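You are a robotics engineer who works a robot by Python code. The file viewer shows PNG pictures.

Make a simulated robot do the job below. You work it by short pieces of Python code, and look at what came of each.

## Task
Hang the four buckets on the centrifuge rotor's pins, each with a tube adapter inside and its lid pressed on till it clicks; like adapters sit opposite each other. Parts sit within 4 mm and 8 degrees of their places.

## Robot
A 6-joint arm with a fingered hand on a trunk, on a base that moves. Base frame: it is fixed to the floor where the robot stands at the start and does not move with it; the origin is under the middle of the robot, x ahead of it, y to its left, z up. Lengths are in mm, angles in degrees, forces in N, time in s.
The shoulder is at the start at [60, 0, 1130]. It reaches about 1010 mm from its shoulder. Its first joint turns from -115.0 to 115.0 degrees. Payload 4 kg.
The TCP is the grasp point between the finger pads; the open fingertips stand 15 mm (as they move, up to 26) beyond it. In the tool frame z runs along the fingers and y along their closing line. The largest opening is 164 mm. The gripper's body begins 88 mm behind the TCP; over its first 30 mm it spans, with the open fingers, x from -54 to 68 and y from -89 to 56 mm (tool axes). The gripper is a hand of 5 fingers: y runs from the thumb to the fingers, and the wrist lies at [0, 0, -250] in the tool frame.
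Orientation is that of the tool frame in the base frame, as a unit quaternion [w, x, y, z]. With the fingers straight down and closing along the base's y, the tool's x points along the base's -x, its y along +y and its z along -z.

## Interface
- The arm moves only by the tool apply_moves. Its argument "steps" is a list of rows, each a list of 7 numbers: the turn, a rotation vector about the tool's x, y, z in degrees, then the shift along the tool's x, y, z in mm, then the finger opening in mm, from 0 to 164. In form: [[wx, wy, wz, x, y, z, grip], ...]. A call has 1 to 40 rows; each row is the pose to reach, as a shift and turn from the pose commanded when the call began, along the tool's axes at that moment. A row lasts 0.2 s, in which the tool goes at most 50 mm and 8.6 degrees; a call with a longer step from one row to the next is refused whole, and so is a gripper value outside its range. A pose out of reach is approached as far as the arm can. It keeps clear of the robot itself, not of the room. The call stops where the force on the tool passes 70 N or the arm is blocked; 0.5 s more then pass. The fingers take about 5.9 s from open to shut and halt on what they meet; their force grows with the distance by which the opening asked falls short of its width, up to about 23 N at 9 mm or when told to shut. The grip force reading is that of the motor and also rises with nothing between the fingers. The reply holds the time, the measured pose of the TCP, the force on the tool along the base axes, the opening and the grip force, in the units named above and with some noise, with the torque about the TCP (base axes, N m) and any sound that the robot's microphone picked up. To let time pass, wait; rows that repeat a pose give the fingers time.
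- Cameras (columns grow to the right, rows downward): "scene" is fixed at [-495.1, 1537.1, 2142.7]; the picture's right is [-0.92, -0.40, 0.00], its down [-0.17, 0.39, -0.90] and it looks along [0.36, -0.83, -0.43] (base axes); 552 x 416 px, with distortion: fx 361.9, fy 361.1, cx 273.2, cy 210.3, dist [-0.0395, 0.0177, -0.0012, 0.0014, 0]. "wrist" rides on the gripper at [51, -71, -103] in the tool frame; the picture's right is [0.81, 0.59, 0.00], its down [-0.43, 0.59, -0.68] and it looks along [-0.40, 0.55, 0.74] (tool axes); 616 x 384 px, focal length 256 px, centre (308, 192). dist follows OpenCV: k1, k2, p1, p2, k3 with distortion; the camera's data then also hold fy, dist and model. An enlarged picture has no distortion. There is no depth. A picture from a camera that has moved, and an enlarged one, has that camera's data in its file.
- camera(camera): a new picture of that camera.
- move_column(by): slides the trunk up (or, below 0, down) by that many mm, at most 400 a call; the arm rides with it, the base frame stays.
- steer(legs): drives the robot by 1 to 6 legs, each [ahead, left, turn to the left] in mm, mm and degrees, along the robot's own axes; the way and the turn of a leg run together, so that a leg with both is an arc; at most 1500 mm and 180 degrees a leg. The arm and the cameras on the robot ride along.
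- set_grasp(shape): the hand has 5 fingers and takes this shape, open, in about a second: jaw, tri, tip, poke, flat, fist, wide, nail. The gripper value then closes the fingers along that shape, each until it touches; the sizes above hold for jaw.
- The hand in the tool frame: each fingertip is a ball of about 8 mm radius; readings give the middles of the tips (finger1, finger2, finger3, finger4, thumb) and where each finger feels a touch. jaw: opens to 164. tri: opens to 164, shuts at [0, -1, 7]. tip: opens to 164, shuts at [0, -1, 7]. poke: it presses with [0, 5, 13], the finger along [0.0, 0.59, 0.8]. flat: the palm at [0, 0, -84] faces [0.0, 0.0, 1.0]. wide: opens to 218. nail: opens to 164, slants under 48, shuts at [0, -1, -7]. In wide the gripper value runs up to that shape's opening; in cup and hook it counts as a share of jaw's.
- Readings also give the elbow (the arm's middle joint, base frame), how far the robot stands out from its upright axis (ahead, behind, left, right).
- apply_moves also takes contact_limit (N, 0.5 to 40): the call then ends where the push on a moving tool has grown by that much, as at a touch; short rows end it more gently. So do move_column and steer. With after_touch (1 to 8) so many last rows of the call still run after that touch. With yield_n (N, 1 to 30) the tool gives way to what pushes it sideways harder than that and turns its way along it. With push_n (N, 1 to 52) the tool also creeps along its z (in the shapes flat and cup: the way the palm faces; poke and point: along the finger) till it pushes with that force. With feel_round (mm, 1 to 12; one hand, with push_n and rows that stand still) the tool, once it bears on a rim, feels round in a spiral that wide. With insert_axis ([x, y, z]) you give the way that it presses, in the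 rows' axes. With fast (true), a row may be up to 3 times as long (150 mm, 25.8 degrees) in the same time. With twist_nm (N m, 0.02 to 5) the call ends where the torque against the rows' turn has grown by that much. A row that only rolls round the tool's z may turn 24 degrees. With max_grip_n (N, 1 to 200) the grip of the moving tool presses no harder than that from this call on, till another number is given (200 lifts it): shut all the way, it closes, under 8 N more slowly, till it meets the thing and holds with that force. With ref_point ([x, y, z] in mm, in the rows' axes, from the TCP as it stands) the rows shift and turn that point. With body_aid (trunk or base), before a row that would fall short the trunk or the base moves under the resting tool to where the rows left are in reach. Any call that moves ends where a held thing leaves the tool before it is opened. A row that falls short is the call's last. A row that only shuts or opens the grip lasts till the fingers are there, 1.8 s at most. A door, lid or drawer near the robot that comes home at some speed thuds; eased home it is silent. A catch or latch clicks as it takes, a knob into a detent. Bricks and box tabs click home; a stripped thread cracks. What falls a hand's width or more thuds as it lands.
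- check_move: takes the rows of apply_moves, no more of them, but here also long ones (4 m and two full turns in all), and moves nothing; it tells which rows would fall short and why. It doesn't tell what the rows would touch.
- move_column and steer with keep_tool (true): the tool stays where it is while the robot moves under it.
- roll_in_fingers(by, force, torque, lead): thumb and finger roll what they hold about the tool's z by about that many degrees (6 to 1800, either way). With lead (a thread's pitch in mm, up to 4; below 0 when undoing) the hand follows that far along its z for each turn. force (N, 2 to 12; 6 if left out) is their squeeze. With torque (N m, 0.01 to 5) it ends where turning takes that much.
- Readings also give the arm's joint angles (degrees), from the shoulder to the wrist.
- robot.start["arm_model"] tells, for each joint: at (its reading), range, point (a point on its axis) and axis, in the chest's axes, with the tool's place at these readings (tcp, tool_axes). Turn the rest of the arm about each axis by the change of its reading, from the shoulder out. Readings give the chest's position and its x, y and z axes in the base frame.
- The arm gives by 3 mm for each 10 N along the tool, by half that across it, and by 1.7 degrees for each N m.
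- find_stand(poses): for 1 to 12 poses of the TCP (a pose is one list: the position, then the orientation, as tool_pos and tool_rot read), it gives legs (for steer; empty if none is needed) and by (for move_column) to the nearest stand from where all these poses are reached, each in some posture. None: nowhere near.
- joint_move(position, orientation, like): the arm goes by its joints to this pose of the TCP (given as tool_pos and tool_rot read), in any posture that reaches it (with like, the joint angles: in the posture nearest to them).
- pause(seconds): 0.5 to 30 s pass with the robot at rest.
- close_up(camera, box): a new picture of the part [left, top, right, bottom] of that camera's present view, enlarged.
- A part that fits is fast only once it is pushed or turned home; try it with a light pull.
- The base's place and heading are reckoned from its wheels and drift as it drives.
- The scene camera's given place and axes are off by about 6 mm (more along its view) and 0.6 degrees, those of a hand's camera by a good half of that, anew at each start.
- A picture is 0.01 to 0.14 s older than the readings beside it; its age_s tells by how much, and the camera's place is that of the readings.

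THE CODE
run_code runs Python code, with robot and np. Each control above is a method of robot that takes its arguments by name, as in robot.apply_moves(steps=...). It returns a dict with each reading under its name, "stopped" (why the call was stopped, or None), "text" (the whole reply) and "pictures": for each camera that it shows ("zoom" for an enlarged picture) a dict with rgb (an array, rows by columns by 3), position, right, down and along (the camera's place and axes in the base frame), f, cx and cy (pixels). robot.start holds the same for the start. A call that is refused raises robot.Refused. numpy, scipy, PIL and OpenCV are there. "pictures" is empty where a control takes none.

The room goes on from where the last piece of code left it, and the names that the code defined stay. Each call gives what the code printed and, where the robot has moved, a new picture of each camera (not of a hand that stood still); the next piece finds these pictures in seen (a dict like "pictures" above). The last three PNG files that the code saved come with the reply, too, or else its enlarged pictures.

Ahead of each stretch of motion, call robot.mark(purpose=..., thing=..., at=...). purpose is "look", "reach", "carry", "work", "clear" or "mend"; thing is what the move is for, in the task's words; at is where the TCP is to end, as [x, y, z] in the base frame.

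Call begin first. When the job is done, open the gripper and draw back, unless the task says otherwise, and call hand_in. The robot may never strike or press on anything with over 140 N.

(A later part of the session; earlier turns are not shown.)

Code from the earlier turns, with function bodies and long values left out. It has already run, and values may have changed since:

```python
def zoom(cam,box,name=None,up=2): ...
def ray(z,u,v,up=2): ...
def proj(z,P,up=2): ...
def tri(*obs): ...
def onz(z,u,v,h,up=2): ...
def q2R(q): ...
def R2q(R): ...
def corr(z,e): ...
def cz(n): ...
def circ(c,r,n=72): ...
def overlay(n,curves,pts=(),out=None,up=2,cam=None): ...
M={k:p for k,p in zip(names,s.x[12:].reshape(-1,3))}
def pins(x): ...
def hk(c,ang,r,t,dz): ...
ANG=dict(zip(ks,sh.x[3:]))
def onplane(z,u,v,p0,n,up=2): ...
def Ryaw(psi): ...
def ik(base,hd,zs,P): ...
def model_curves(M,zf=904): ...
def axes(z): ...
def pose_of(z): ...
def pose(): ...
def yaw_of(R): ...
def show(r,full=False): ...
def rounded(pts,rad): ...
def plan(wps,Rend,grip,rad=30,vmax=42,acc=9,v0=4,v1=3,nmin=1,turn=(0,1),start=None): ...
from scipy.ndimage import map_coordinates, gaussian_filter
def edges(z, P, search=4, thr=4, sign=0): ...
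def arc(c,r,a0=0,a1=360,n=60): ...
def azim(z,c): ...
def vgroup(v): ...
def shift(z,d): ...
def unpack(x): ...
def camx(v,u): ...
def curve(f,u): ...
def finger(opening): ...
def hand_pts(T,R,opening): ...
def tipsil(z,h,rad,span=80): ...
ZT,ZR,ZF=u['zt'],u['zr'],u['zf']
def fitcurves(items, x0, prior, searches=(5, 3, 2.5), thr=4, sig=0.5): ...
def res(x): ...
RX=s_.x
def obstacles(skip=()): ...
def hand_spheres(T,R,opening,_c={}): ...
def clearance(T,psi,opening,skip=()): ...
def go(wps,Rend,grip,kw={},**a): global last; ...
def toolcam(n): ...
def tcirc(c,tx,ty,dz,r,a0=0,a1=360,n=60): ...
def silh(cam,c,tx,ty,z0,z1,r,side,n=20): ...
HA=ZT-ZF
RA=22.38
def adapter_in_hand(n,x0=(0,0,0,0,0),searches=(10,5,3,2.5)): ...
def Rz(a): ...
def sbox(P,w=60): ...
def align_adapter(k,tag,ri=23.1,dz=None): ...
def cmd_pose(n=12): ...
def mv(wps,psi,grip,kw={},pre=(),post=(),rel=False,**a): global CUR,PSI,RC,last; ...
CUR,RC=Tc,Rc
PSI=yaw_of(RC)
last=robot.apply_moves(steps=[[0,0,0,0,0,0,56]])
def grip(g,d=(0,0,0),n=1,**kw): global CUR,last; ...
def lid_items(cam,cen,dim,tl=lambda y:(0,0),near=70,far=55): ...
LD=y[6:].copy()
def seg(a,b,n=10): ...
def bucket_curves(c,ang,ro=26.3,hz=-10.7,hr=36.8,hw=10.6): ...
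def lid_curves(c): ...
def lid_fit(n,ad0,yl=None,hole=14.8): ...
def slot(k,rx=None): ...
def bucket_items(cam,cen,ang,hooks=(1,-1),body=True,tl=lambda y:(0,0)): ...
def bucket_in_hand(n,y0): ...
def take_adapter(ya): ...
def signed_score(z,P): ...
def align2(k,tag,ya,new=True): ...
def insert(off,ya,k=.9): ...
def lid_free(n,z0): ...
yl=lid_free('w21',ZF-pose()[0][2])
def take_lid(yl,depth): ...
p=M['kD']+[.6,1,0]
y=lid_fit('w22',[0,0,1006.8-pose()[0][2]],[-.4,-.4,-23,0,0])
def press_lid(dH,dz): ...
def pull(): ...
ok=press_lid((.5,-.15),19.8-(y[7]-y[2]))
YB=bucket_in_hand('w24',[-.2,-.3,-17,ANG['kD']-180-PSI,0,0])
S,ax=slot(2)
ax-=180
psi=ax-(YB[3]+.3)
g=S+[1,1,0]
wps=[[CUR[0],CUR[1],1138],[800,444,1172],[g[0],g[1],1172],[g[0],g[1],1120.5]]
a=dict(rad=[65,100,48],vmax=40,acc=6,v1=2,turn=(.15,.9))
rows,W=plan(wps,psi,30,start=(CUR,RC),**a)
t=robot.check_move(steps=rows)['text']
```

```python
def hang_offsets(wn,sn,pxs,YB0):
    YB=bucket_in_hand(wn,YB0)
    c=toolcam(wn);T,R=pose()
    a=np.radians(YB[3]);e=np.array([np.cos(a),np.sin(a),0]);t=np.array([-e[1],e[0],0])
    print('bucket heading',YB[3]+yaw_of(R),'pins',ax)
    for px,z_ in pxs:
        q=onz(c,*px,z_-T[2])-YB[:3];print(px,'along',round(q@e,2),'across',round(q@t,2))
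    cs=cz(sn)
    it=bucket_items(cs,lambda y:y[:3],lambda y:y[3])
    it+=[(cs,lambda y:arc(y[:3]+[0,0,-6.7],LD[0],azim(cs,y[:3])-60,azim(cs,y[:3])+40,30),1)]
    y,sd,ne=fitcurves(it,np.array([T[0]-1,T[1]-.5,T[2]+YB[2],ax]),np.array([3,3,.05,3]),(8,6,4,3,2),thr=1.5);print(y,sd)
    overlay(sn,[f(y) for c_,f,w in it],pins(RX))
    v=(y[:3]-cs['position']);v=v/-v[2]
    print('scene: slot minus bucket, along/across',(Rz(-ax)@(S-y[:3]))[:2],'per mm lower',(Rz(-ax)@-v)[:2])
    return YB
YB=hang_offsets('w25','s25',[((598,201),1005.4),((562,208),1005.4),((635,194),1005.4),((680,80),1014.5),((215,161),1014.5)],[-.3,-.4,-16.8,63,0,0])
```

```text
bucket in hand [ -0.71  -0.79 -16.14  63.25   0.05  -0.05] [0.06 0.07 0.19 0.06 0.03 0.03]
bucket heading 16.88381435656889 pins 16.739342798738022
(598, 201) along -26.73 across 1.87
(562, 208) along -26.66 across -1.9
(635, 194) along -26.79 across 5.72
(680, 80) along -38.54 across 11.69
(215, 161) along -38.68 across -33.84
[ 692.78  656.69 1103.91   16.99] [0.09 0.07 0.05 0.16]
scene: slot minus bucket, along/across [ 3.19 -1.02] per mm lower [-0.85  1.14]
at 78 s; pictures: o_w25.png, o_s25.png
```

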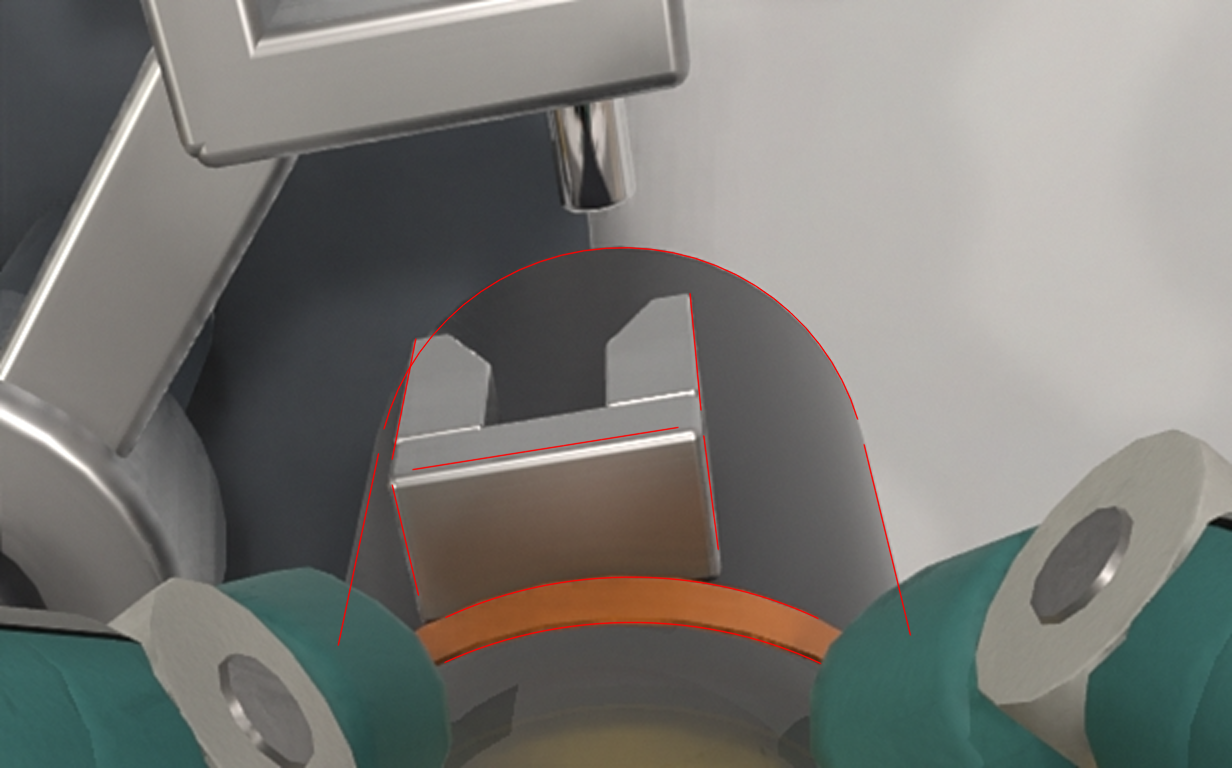

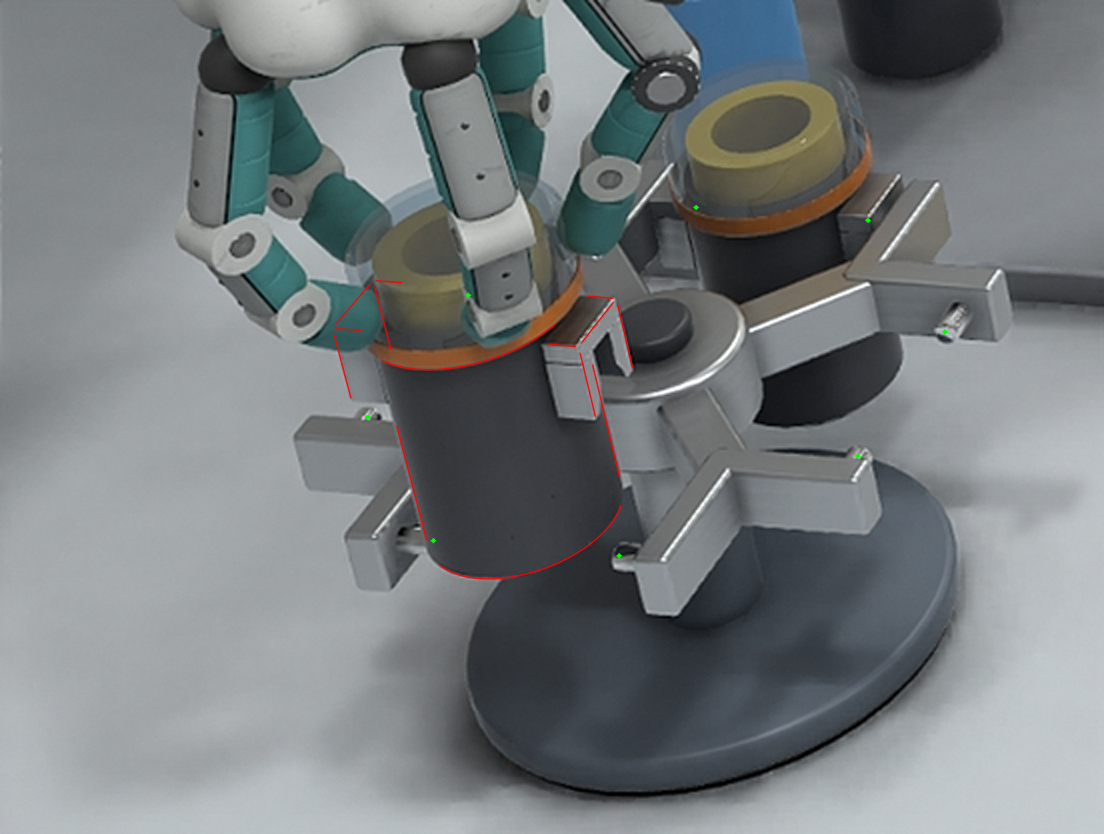

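```python
def hang(al,ac,zend,dpsi=0):
    d=Rz(ax)@[al,ac,0]
    mv([d+[0,0,-3],d+[0,0,zend-CUR[2]]],PSI+dpsi,30,kw=dict(contact_limit=4),rel=True,rad=1.5,vmax=5,acc=.7,v0=1.5,v1=.8,turn=(0,.5))
hang(1.3,1.7,1042.2)
zoom('wrist',[228,45,388,145],'w26');zoom('scene',sbox(S+[10,-30,0],60),'s26')
ps=range(-96,25,6);print(list(ps))
for k,z_,op,skip in [('B1',1001,60,['B1']),('L4',930,70,['L4']),('B2',1001,60,['B2']),('L2',929,70,['L2','kC'])]:
    print(k,[clearance([*M[k][:2],z_],p,op,skip)[0] for p in ps])
```

```text
21 rows
clock: 83.0
tool_pos: [697.1, 661.2, 1044.0]
wrist_force: [-2.2, -1.6, -1.7]
moment: [-0.02, 0.06, -0.05]
opening: 52.3
grip_force: 23.5
fingertips: [[32.3, -10.6, 6.0], [20.1, 26.6, 5.3], [-20.0, 25.9, 6.6], [-32.1, -11.5, 5.5], [0.2, -34.5, 6.6]]
touch: [[28.1, -10.0, 5.4], [17.4, 23.0, 5.2], [-16.6, 22.0, 6.4], [-27.0, -10.0, 5.8], [1.1, -29.8, 6.0]]
joint angles: [-34.5, 56.0, 0.0, 68.5, 0.1, 55.3, 8.2]
joints allow a turn about the tool's z of: [160.0, -180.0]
stopped in row 20: the force on the tool changed by as much as was asked; the commanded pose now lies on the row's line, as far along as the tool got
=> T [ 697.17  660.48 1045.25] yaw -46.42 tilt [-0.03 -0.  ] stopped stopped in row 20: the force on the tool changed by as much as was asked; the commanded pose now lies on the row's line, as far along as the tool got
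cmd [ 697.29  658.96 1045.81] yaw -46.42 tilt [0.02 0.03] 12 rms 0.28
[-96, -90, -84, -78, -72, -66, -60, -54, -48, -42, -36, -30, -24, -18, -12, -6, 0, 6, 12, 18, 24]
B1 [100.5, 103.8, 107.8, 109.8, 105.5, 101.9, 99.1, 97.0, 95.9, 95.7, 96.4, 98.0, 100.5, 103.8, 107.8, 109.8, 105.5, 101.9, 99.1, 97.0, 95.9]
L4 [24.9, 30.6, 25.3, 19.1, 13.6, 9.6, 7.6, 8.2, 11.2, 13.9, 16.3, 20.0, 24.9, 30.6, 25.3, 19.1, 13.6, 9.6, 7.6, 8.2, 11.2]
B2 [14.4, 11.9, 10.2, 9.4, 8.2, 7.9, 8.2, 9.4, 11.4, 14.1, 17.4, 17.4, 14.4, 11.9, 10.2, 9.4, 8.2, 7.9, 8.2, 9.4, 11.4]
L2 [7.9, 14.9, 10.7, 3.7, -2.9, -8.8, -13.3, -15.5, -14.5, -10.8, -5.3, 1.0, 7.9, 14.9, 10.7, 3.7, -2.9, -8.8, -13.3, -15.5, -14.5]
at 83 s; pictures: scene, wrist, w26.png, s26.png
```

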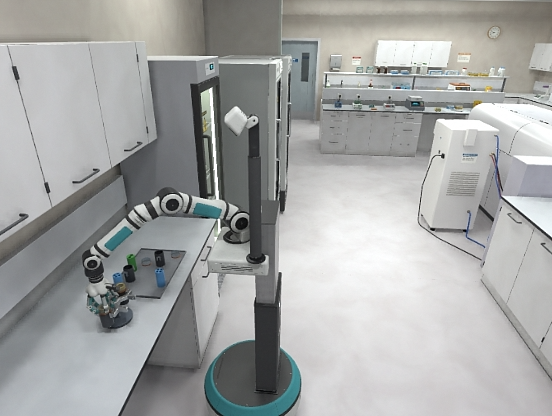

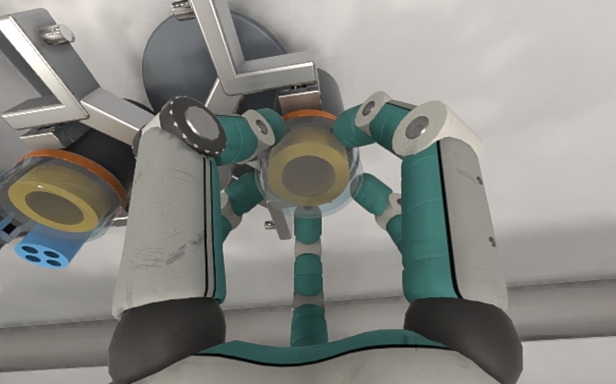

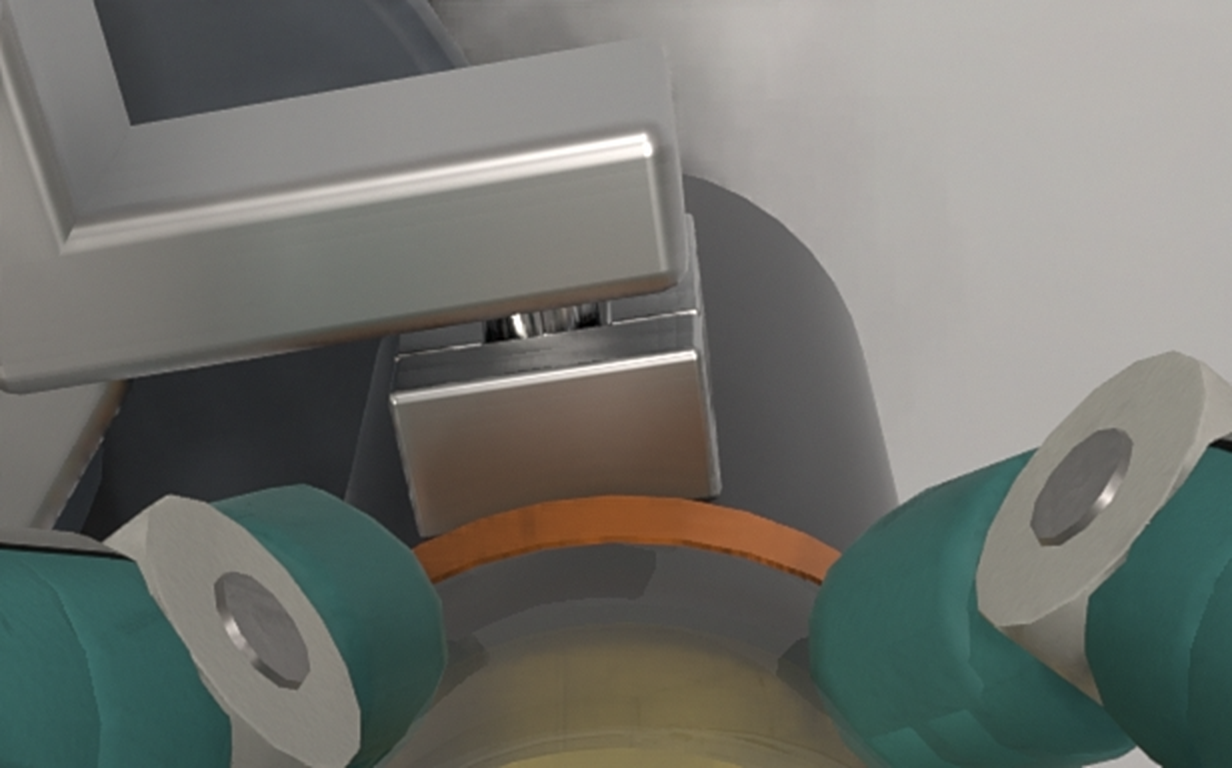

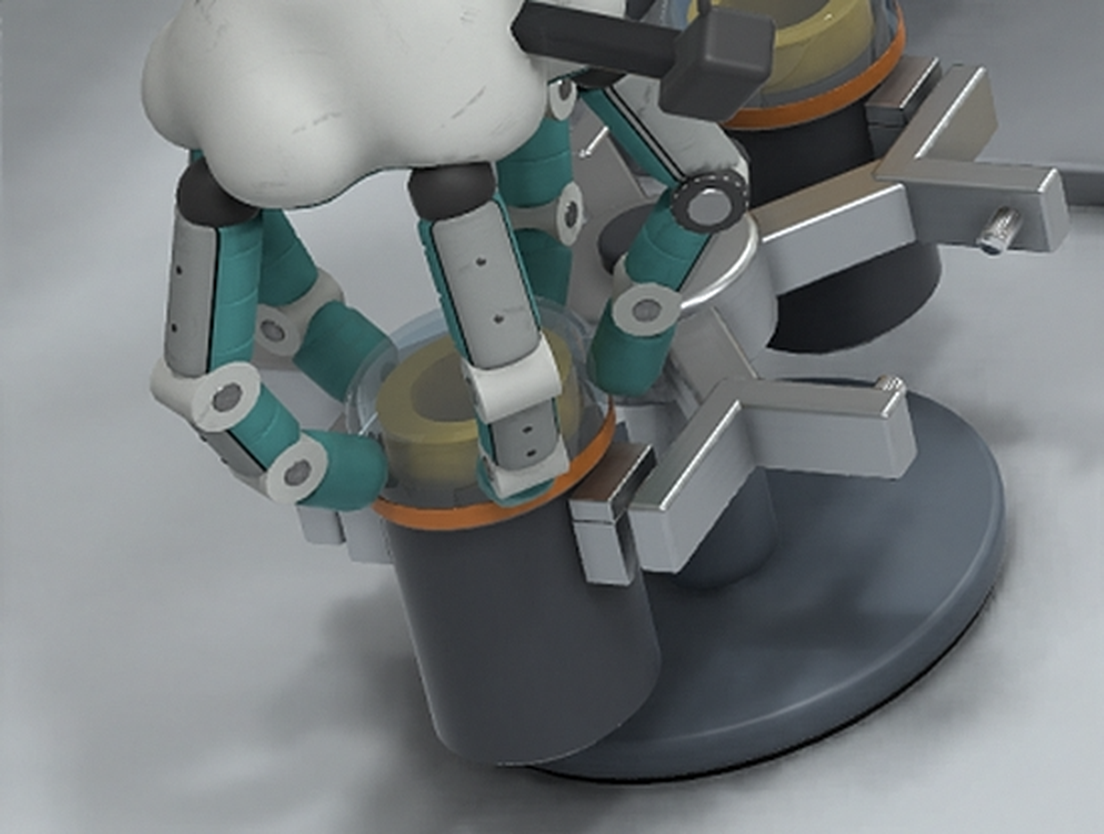

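```python
robot.mark(purpose='clear',thing='bucket',at=list(map(float,CUR)))
grip(67)
p=M['B1']
robot.mark(purpose='reach',thing='blue tube adapter',at=[float(p[0]),float(p[1]),1002])
mv([[CUR[0],CUR[1],1100],[p[0]+.5,p[1]+.5,1082],[p[0]+.5,p[1]+.5,1028]],12,lambda f,w:67 if f<.15 else 60,rad=[28,40],turn=(.12,.92))
zoom('wrist',[208,65,408,235],'w27');ya=adapter_in_hand('w27',[0,0,ZT-CUR[2],0,0])
zoom('scene',sbox([715,590,990],65),'s27');overlay('s27',bucket_curves(slot(0)[0]+[0,0,20.7],ax)+bucket_curves(slot(2)[0]+[0,0,20.7],ax),pins(RX))
```

```text
clock: 84.8
tool_pos: [698.0, 660.1, 1044.9]
wrist_force: [-0.4, -0.4, 0.4]
mean force: [-0.77, -0.57, 0.22]
moment: [-0.01, 0.02, 0.0]
opening: 69.0
grip_force: 0.0
fingertips: [[39.6, -13.2, 7.6], [25.7, 33.6, 5.8], [-24.6, 33.7, 6.0], [-40.6, -12.5, 6.7], [-0.3, -42.4, 6.2]]
joint angles: [-34.4, 55.9, 0.0, 68.6, 0.1, 55.2, 8.2]
joints allow a turn about the tool's z of: [160.0, -180.0]
=> T [ 695.99  658.63 1044.69] yaw -46.38 tilt [-0.02  0.05] stopped None
16 rows
clock: 88.3
tool_pos: [689.0, 286.7, 1027.3]
wrist_force: [-0.9, 0.4, -0.2]
moment: [0.0, 0.0, 0.02]
opening: 59.9
grip_force: 0.1
fingertips: [[36.3, -12.5, 7.5], [22.2, 31.5, 6.3], [-21.3, 31.0, 7.3], [-35.9, -12.2, 5.7], [0.6, -38.6, 5.7]]
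joint angles: [-3.6, 29.6, 0.0, 122.2, -0.1, 28.2, -80.6]
joints allow a turn about the tool's z of: [250.0, -90.0]
=> T [ 688.79  285.91 1027.31] yaw 11.83 tilt [ 0.   -0.07] stopped None
in hand [ -1.14   0.83 -26.    -0.04  -0.08] [0.08 0.11 0.14 0.05 0.06] [43, 24, 10, 10]
at 88 s; pictures: scene, wrist, o_w27.png, s27.png, o_s27.png
```

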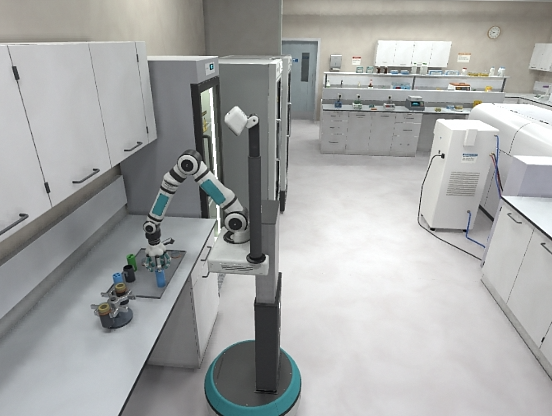

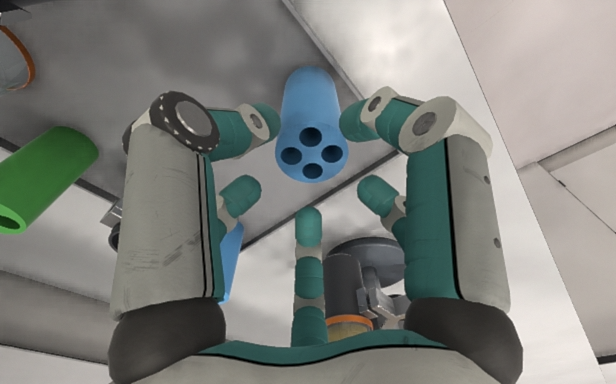

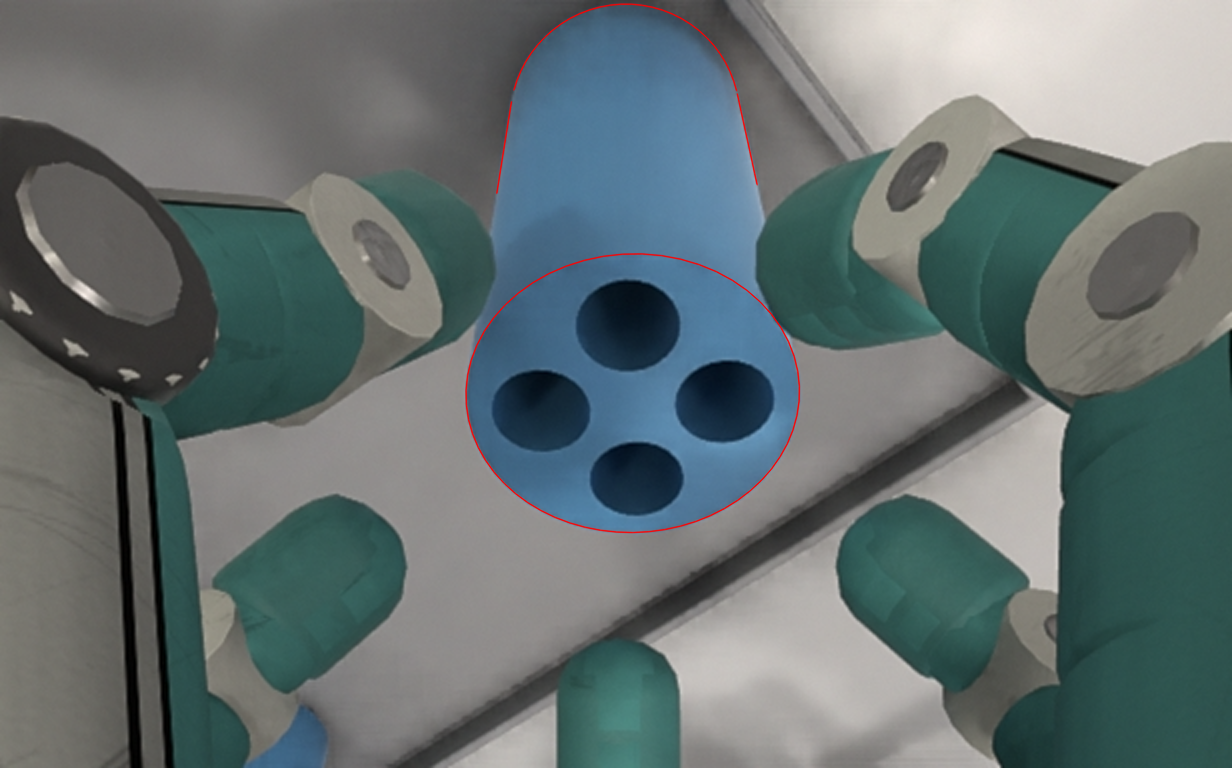

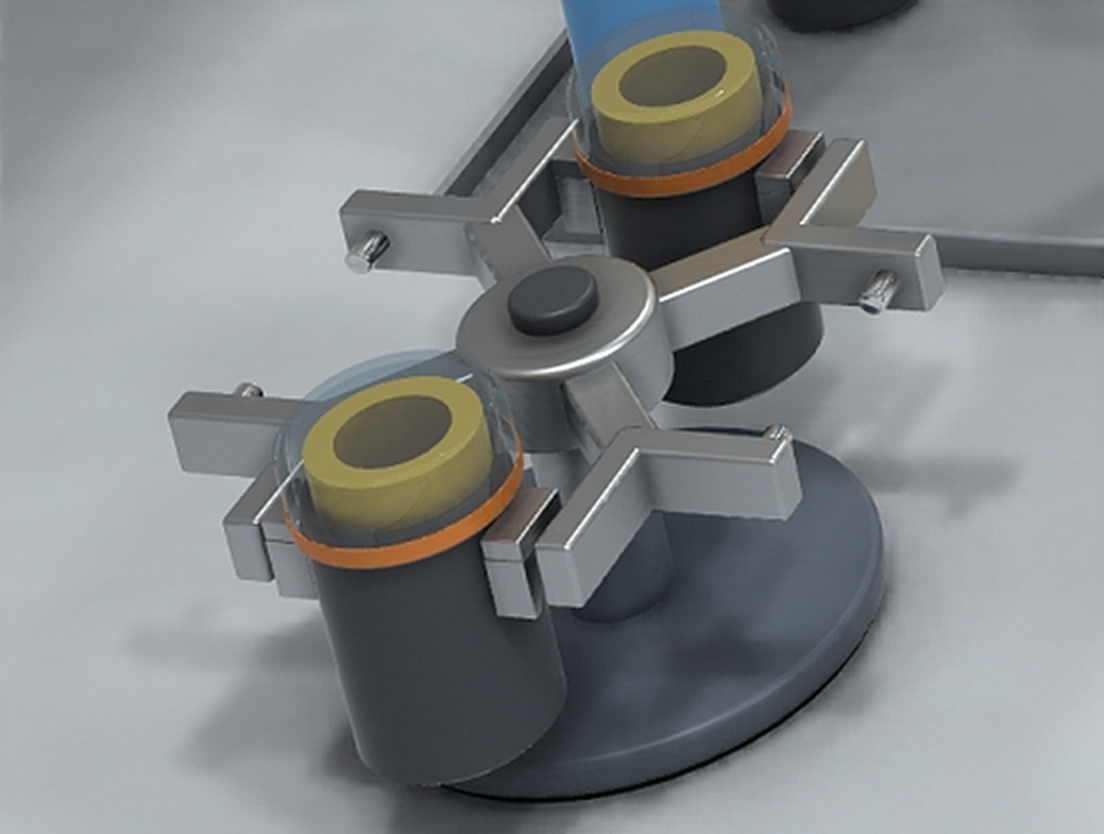

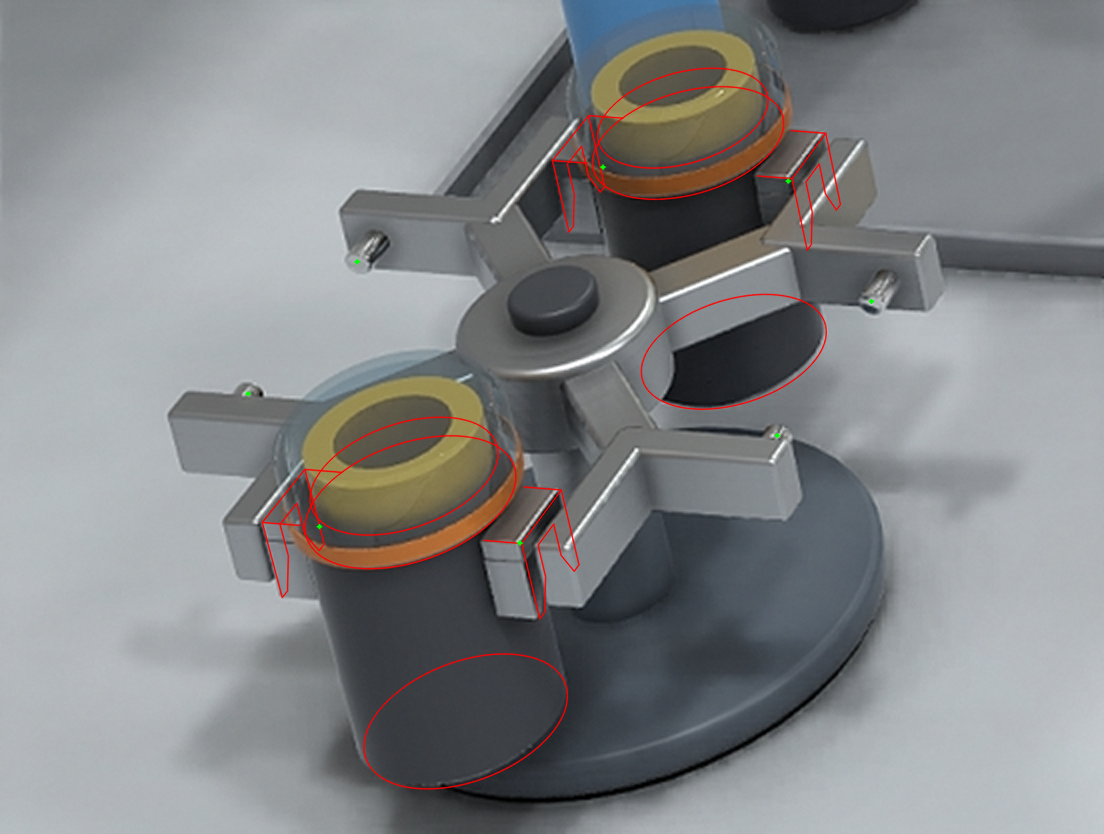

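```python
take_adapter(ya+[0,0,.5,0,0])
p=M['kC']+[.5,.5,0]
robot.mark(purpose='carry',thing='blue tube adapter',at=[float(p[0]),float(p[1]),1008])
mv([[CUR[0],CUR[1],1120],[p[0],p[1],1122],[p[0],p[1],1095.5]],54,30,rad=[85,24],turn=(.1,.9),v1=2)
zoom('wrist',[228,55,388,225],'w28');ya=adapter_in_hand('w28',[0,0,.5,0,0])
off=align2('kC','29',ya)
overlay('w28',[tcirc(ya[:3],ya[3],ya[4],0,RA),tcirc(ya[:3],ya[3],ya[4],-HA,RA)],cam=toolcam('w28'))
```

```text
4 rows
clock: 89.4
tool_pos: [687.4, 288.4, 1002.8]
wrist_force: [-1.4, 0.2, -0.1]
moment: [-0.01, 0.02, 0.01]
opening: 59.9
grip_force: 0.1
fingertips: [[36.3, -12.5, 7.5], [22.2, 31.5, 6.3], [-21.3, 31.0, 7.3], [-35.9, -12.2, 5.7], [0.6, -38.6, 5.7]]
joint angles: [-3.7, 33.2, 0.0, 121.7, -0.2, 25.0, -80.4]
joints allow a turn about the tool's z of: [250.0, -90.0]
=> T [ 688.04  285.67 1002.37] yaw 11.65 tilt [ 0.11 -0.14] stopped None
clock: 90.8
tool_pos: [687.2, 288.3, 1002.7]
wrist_force: [0.4, 0.2, 0.7]
mean force: [0.01, 0.36, 0.16]
moment: [0.0, 0.0, -0.02]
opening: 41.2
grip_force: 14.5
fingertips: [[26.4, -8.6, 6.2], [16.2, 22.1, 6.1], [-16.0, 21.0, 5.6], [-25.8, -8.5, 6.1], [0.2, -27.5, 6.2]]
touch: [[21.0, -6.7, 6.6], [13.0, 17.9, 5.9], [-12.7, 17.3, 6.4], [-20.9, -8.6, 5.5], [0.0, -22.1, 6.4]]
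joint angles: [-3.7, 33.2, 0.0, 121.8, -0.2, 25.0, -80.4]
joints allow a turn about the tool's z of: [250.0, -90.0]
=> T [ 687.84  285.56 1002.27] yaw 11.65 tilt [ 0.11 -0.14] stopped None
13 rows
clock: 94.4
tool_pos: [818.6, 127.5, 1094.7]
wrist_force: [-0.1, 0.6, -0.5]
moment: [-0.01, 0.01, -0.01]
opening: 41.8
grip_force: 13.8
fingertips: [[26.4, -8.6, 6.2], [15.0, 20.7, 6.4], [-16.0, 21.0, 5.6], [-25.8, -8.5, 6.1], [-0.3, -26.9, 6.2]]
touch: [[21.4, -7.2, 6.7], [14.1, 17.5, 5.8], [-13.6, 17.4, 6.0], [-21.1, -6.9, 5.9], [-0.9, -22.3, 5.9]]
joint angles: [17.6, 32.5, 0.0, 102.8, -0.2, 44.8, -143.7]
joints allow a turn about the tool's z of: [310.0, -20.0]
=> T [ 818.81  127.05 1093.1 ] yaw 53.81 tilt [-0.16 -0.19] stopped None
in hand [ 0.13 -0.58  0.31  0.13 -0.08] [0.04 0.06 0.08 0.03 0.04] [56, 30, 8, 8]
rim minus adapter bottom [ 0.72 -1.16 -5.47] [   0.01   -0.33  -95.03   -0.48   -1.6  -100.5     0.4    -0.41   26.66] [40, 49, 50, 40, 8, 8, 8, 6]
at 94 s; pictures: scene, wrist, o_w29.png, o_s29.png, o_w28.png
```

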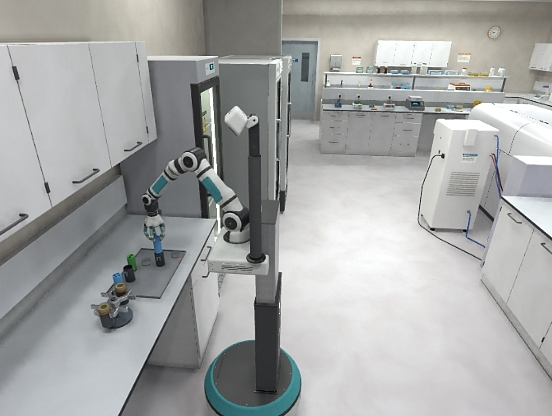

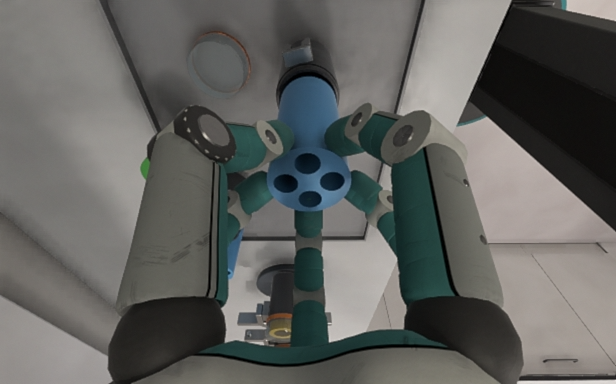

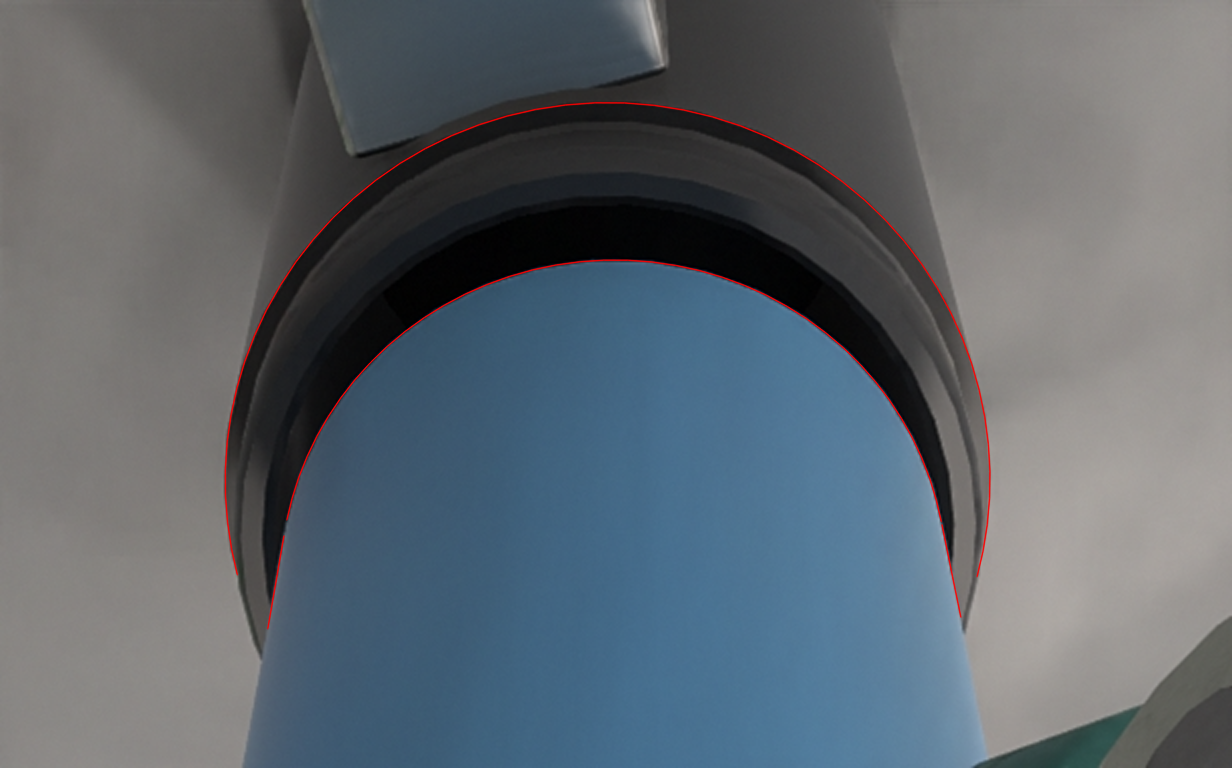

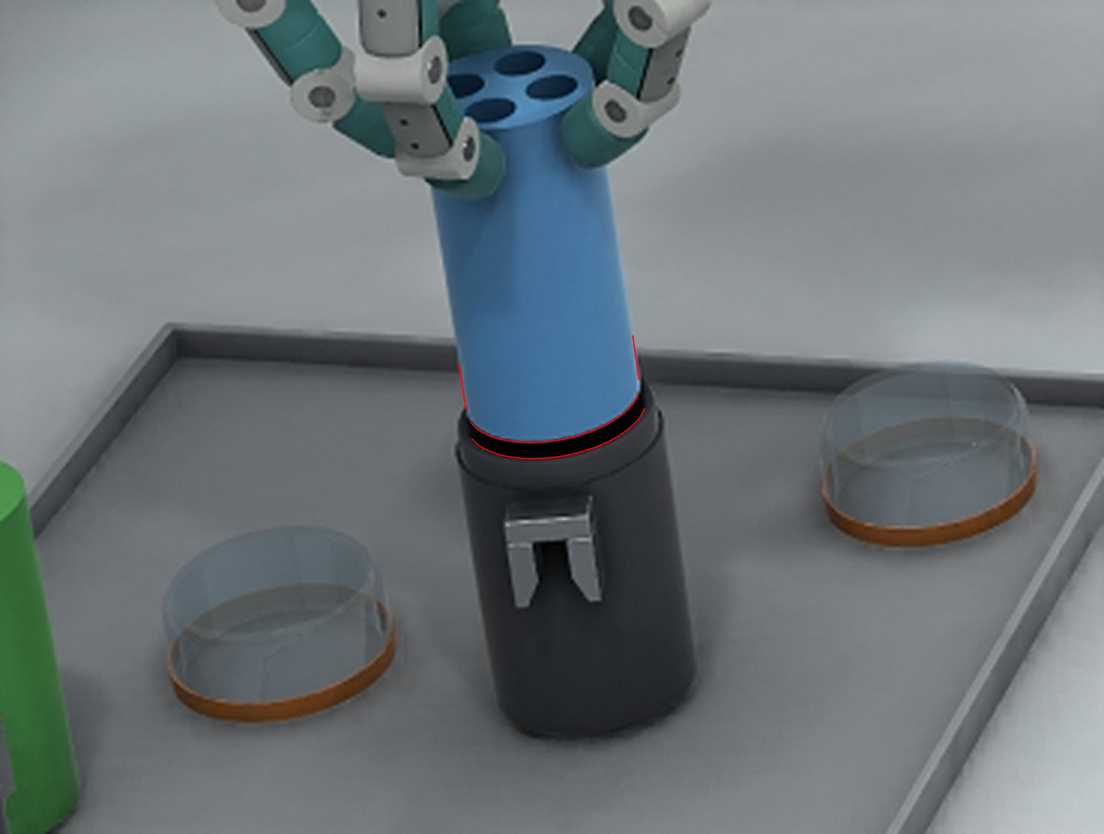

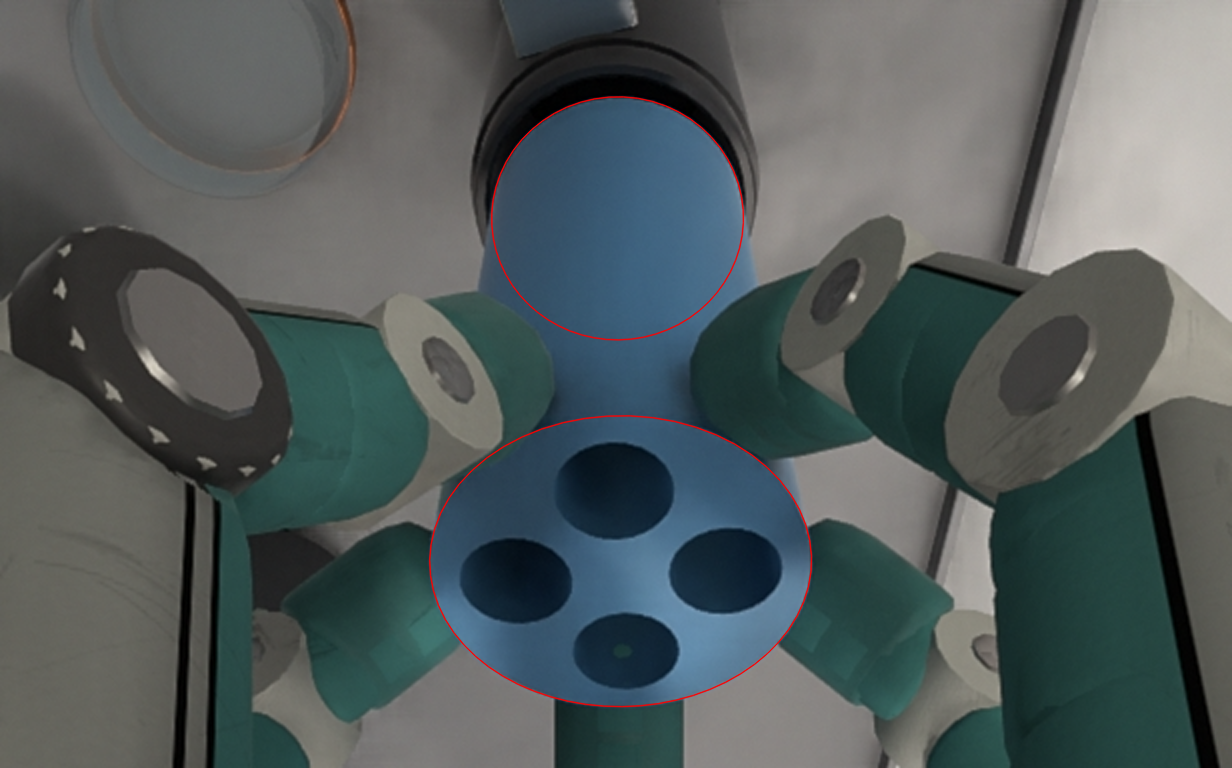

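```python
insert(off,ya)
assert pose()[0][2]<1013
KC=CUR.copy();M['B1']=np.array([*M['kC'][:2],1006.8])
robot.mark(purpose='clear',thing='blue tube adapter',at=list(map(float,CUR)))
grip(56)
p=M['L4']
robot.mark(purpose='reach',thing='lid',at=[float(p[0]),float(p[1]),930])
mv([[CUR[0],CUR[1],1042],[p[0],p[1],1042],[p[0],p[1],954]],54,70,rad=[20,30],vmax=30,acc=7,v1=2)
zoom('wrist',[208,65,408,235],'w30');yl=lid_free('w30',ZF-pose()[0][2])
zoom('scene',sbox([810,70,960],55),'s30')
```

```text
22 rows
clock: 99.3
tool_pos: [817.7, 126.0, 1008.8]
wrist_force: [0.0, 0.5, -0.2]
moment: [0.01, -0.01, 0.0]
opening: 41.7
grip_force: 13.5
fingertips: [[26.4, -8.6, 6.2], [15.0, 20.7, 6.4], [-16.0, 21.0, 5.6], [-25.8, -8.5, 6.1], [-0.3, -26.9, 6.2]]
touch: [[21.5, -5.9, 6.0], [13.5, 16.9, 6.4], [-12.4, 17.4, 7.3], [-20.3, -7.5, 5.1], [0.3, -21.6, 5.4]]
joint angles: [18.0, 42.1, 0.0, 102.0, 0.1, 35.7, -144.8]
joints allow a turn about the tool's z of: [310.0, -20.0]
=> T [ 820.    125.89 1009.45] yaw 54.18 tilt [0.18 0.1 ] stopped None
clock: 100.6
tool_pos: [817.8, 126.0, 1009.0]
wrist_force: [-0.2, -0.8, -0.8]
mean force: [-0.16, 0.09, -0.52]
moment: [0.02, 0.0, -0.03]
opening: 58.1
grip_force: 0.1
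fingertips: [[34.2, -11.6, 6.3], [21.6, 28.7, 5.6], [-21.0, 29.0, 6.0], [-34.6, -10.9, 5.6], [0.0, -36.1, 6.0]]
joint angles: [17.9, 42.1, 0.0, 102.0, 0.1, 35.7, -144.8]
joints allow a turn about the tool's z of: [310.0, -20.0]
=> T [ 820.09  125.94 1009.61] yaw 54.19 tilt [0.19 0.07] stopped None
11 rows
clock: 103.2
tool_pos: [795.1, 8.6, 952.0]
wrist_force: [0.7, 0.0, 0.5]
moment: [0.02, -0.04, 0.01]
opening: 71.6
grip_force: 0.1
fingertips: [[40.9, -12.9, 6.1], [25.1, 35.4, 6.4], [-24.6, 34.8, 7.2], [-40.6, -12.6, 5.9], [0.3, -42.4, 5.6]]
joint angles: [30.9, 48.3, 0.0, 101.9, 0.2, 29.6, -157.8]
joints allow a turn about the tool's z of: [330.0, -10.0]
=> T [792.76   8.31 952.  ] yaw 54.26 tilt [0.   0.07] stopped None
lid [  2.77   2.29 -50.48] [0.05 0.07 0.1 ] [24, 5, 12, 30, 38] (np.float64(30.11804038588155), np.float64(0.5), np.float64(0.0))
at 103 s; pictures: scene, wrist, w30.png, o_w30.png, s30.png
```

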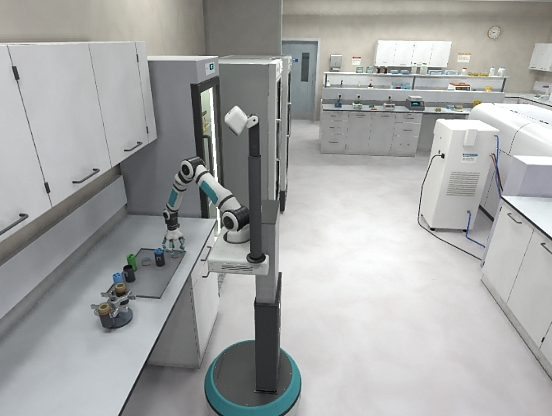

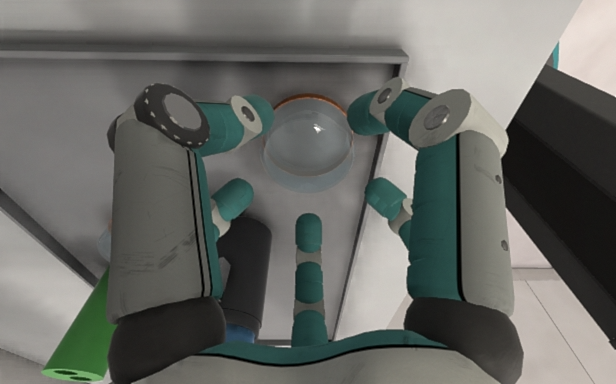

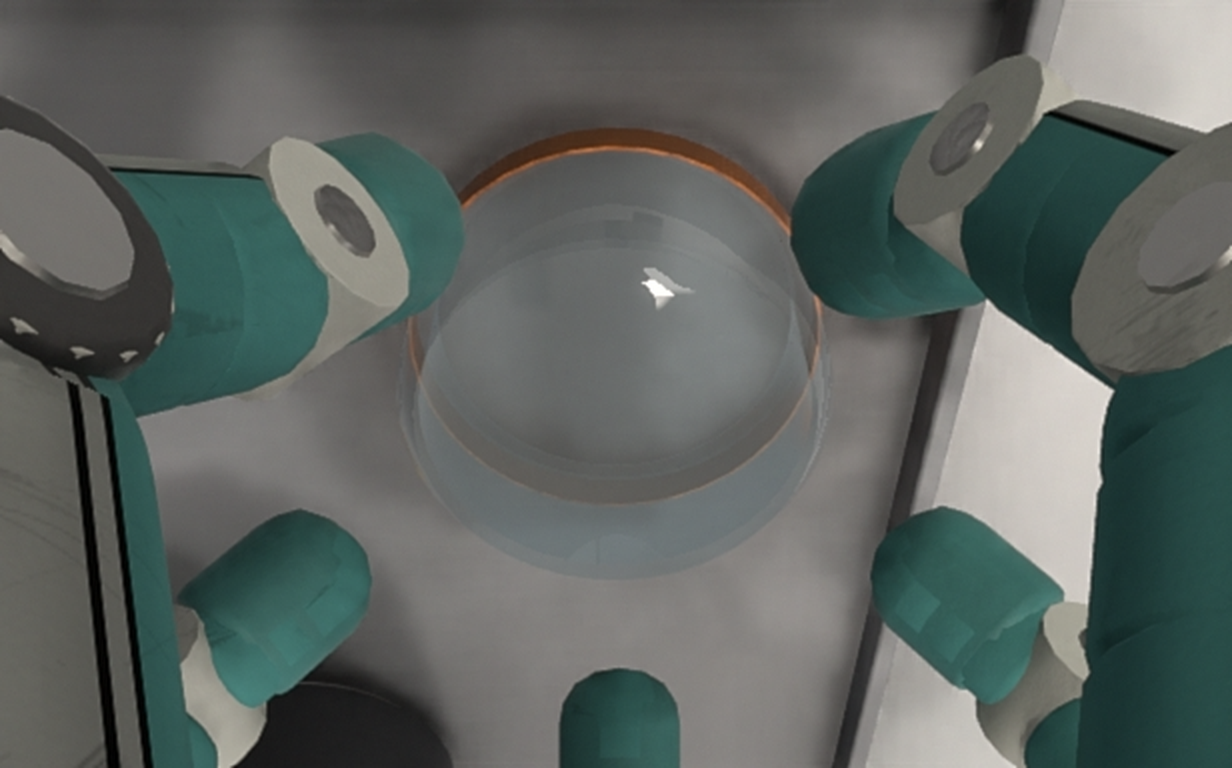

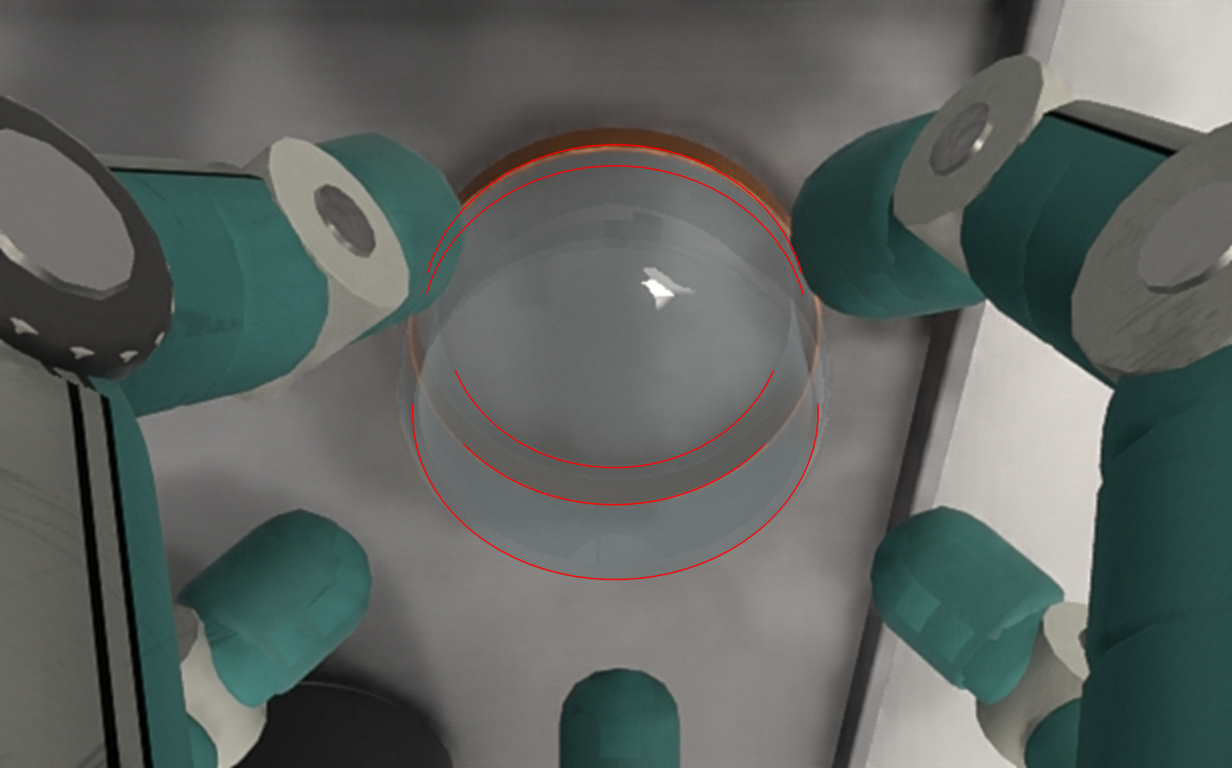

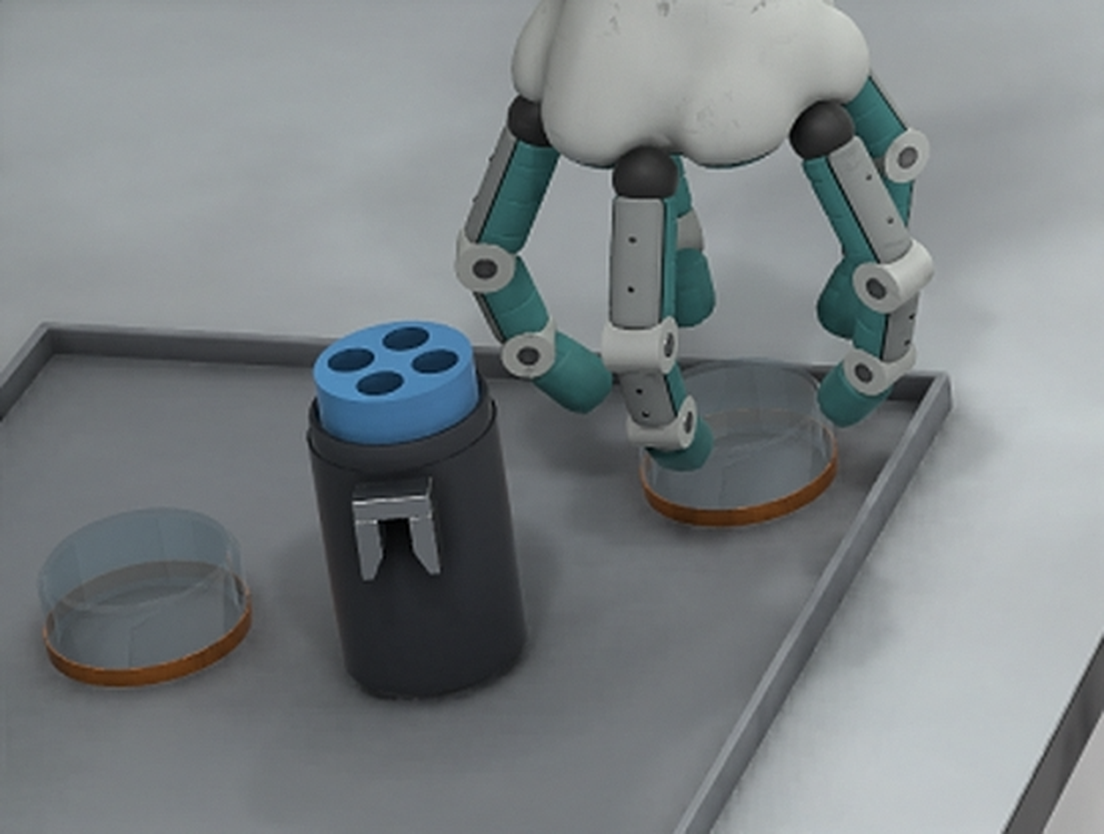

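```python
def lid_free(n,z0):
    c=toolcam(n)
    g=c['rgb'].astype(float);o=gaussian_filter((g[...,0]-g[...,2])/(g.sum(2)+30),1)
    best=(-1e9,)
    for dx in np.arange(-8,8.1,.4):
        for dy in np.arange(-8,8.1,.4):
            p=proj(c,arc([dx,dy,z0+3],29.2,234-85,234+85,30),1);best=max(best,(map_coordinates(o,[p[:,1]-.5,p[:,0]-.5],order=1).mean(),dx,dy))
    it=lid_items(c,lambda y:y[:3],lambda y:LD,near=50)
    y,sd,ne=fitcurves(it,np.array([best[1],best[2],z0]),np.array([3,3,2.]),(4,3,2),thr=1.0);print('lid',y,sd,ne,np.array(best))
    overlay(n,[f(y) for c_,f,w in it],cam=c);return y
yl=lid_free('w30',-46.6)
```

```text
lid [  0.41  -0.95 -46.12] [0.04 0.05 0.09] [29, 6, 10, 30, 35] [0.13 0.8  0.  ]
at 103 s; pictures: o_w30.png
```

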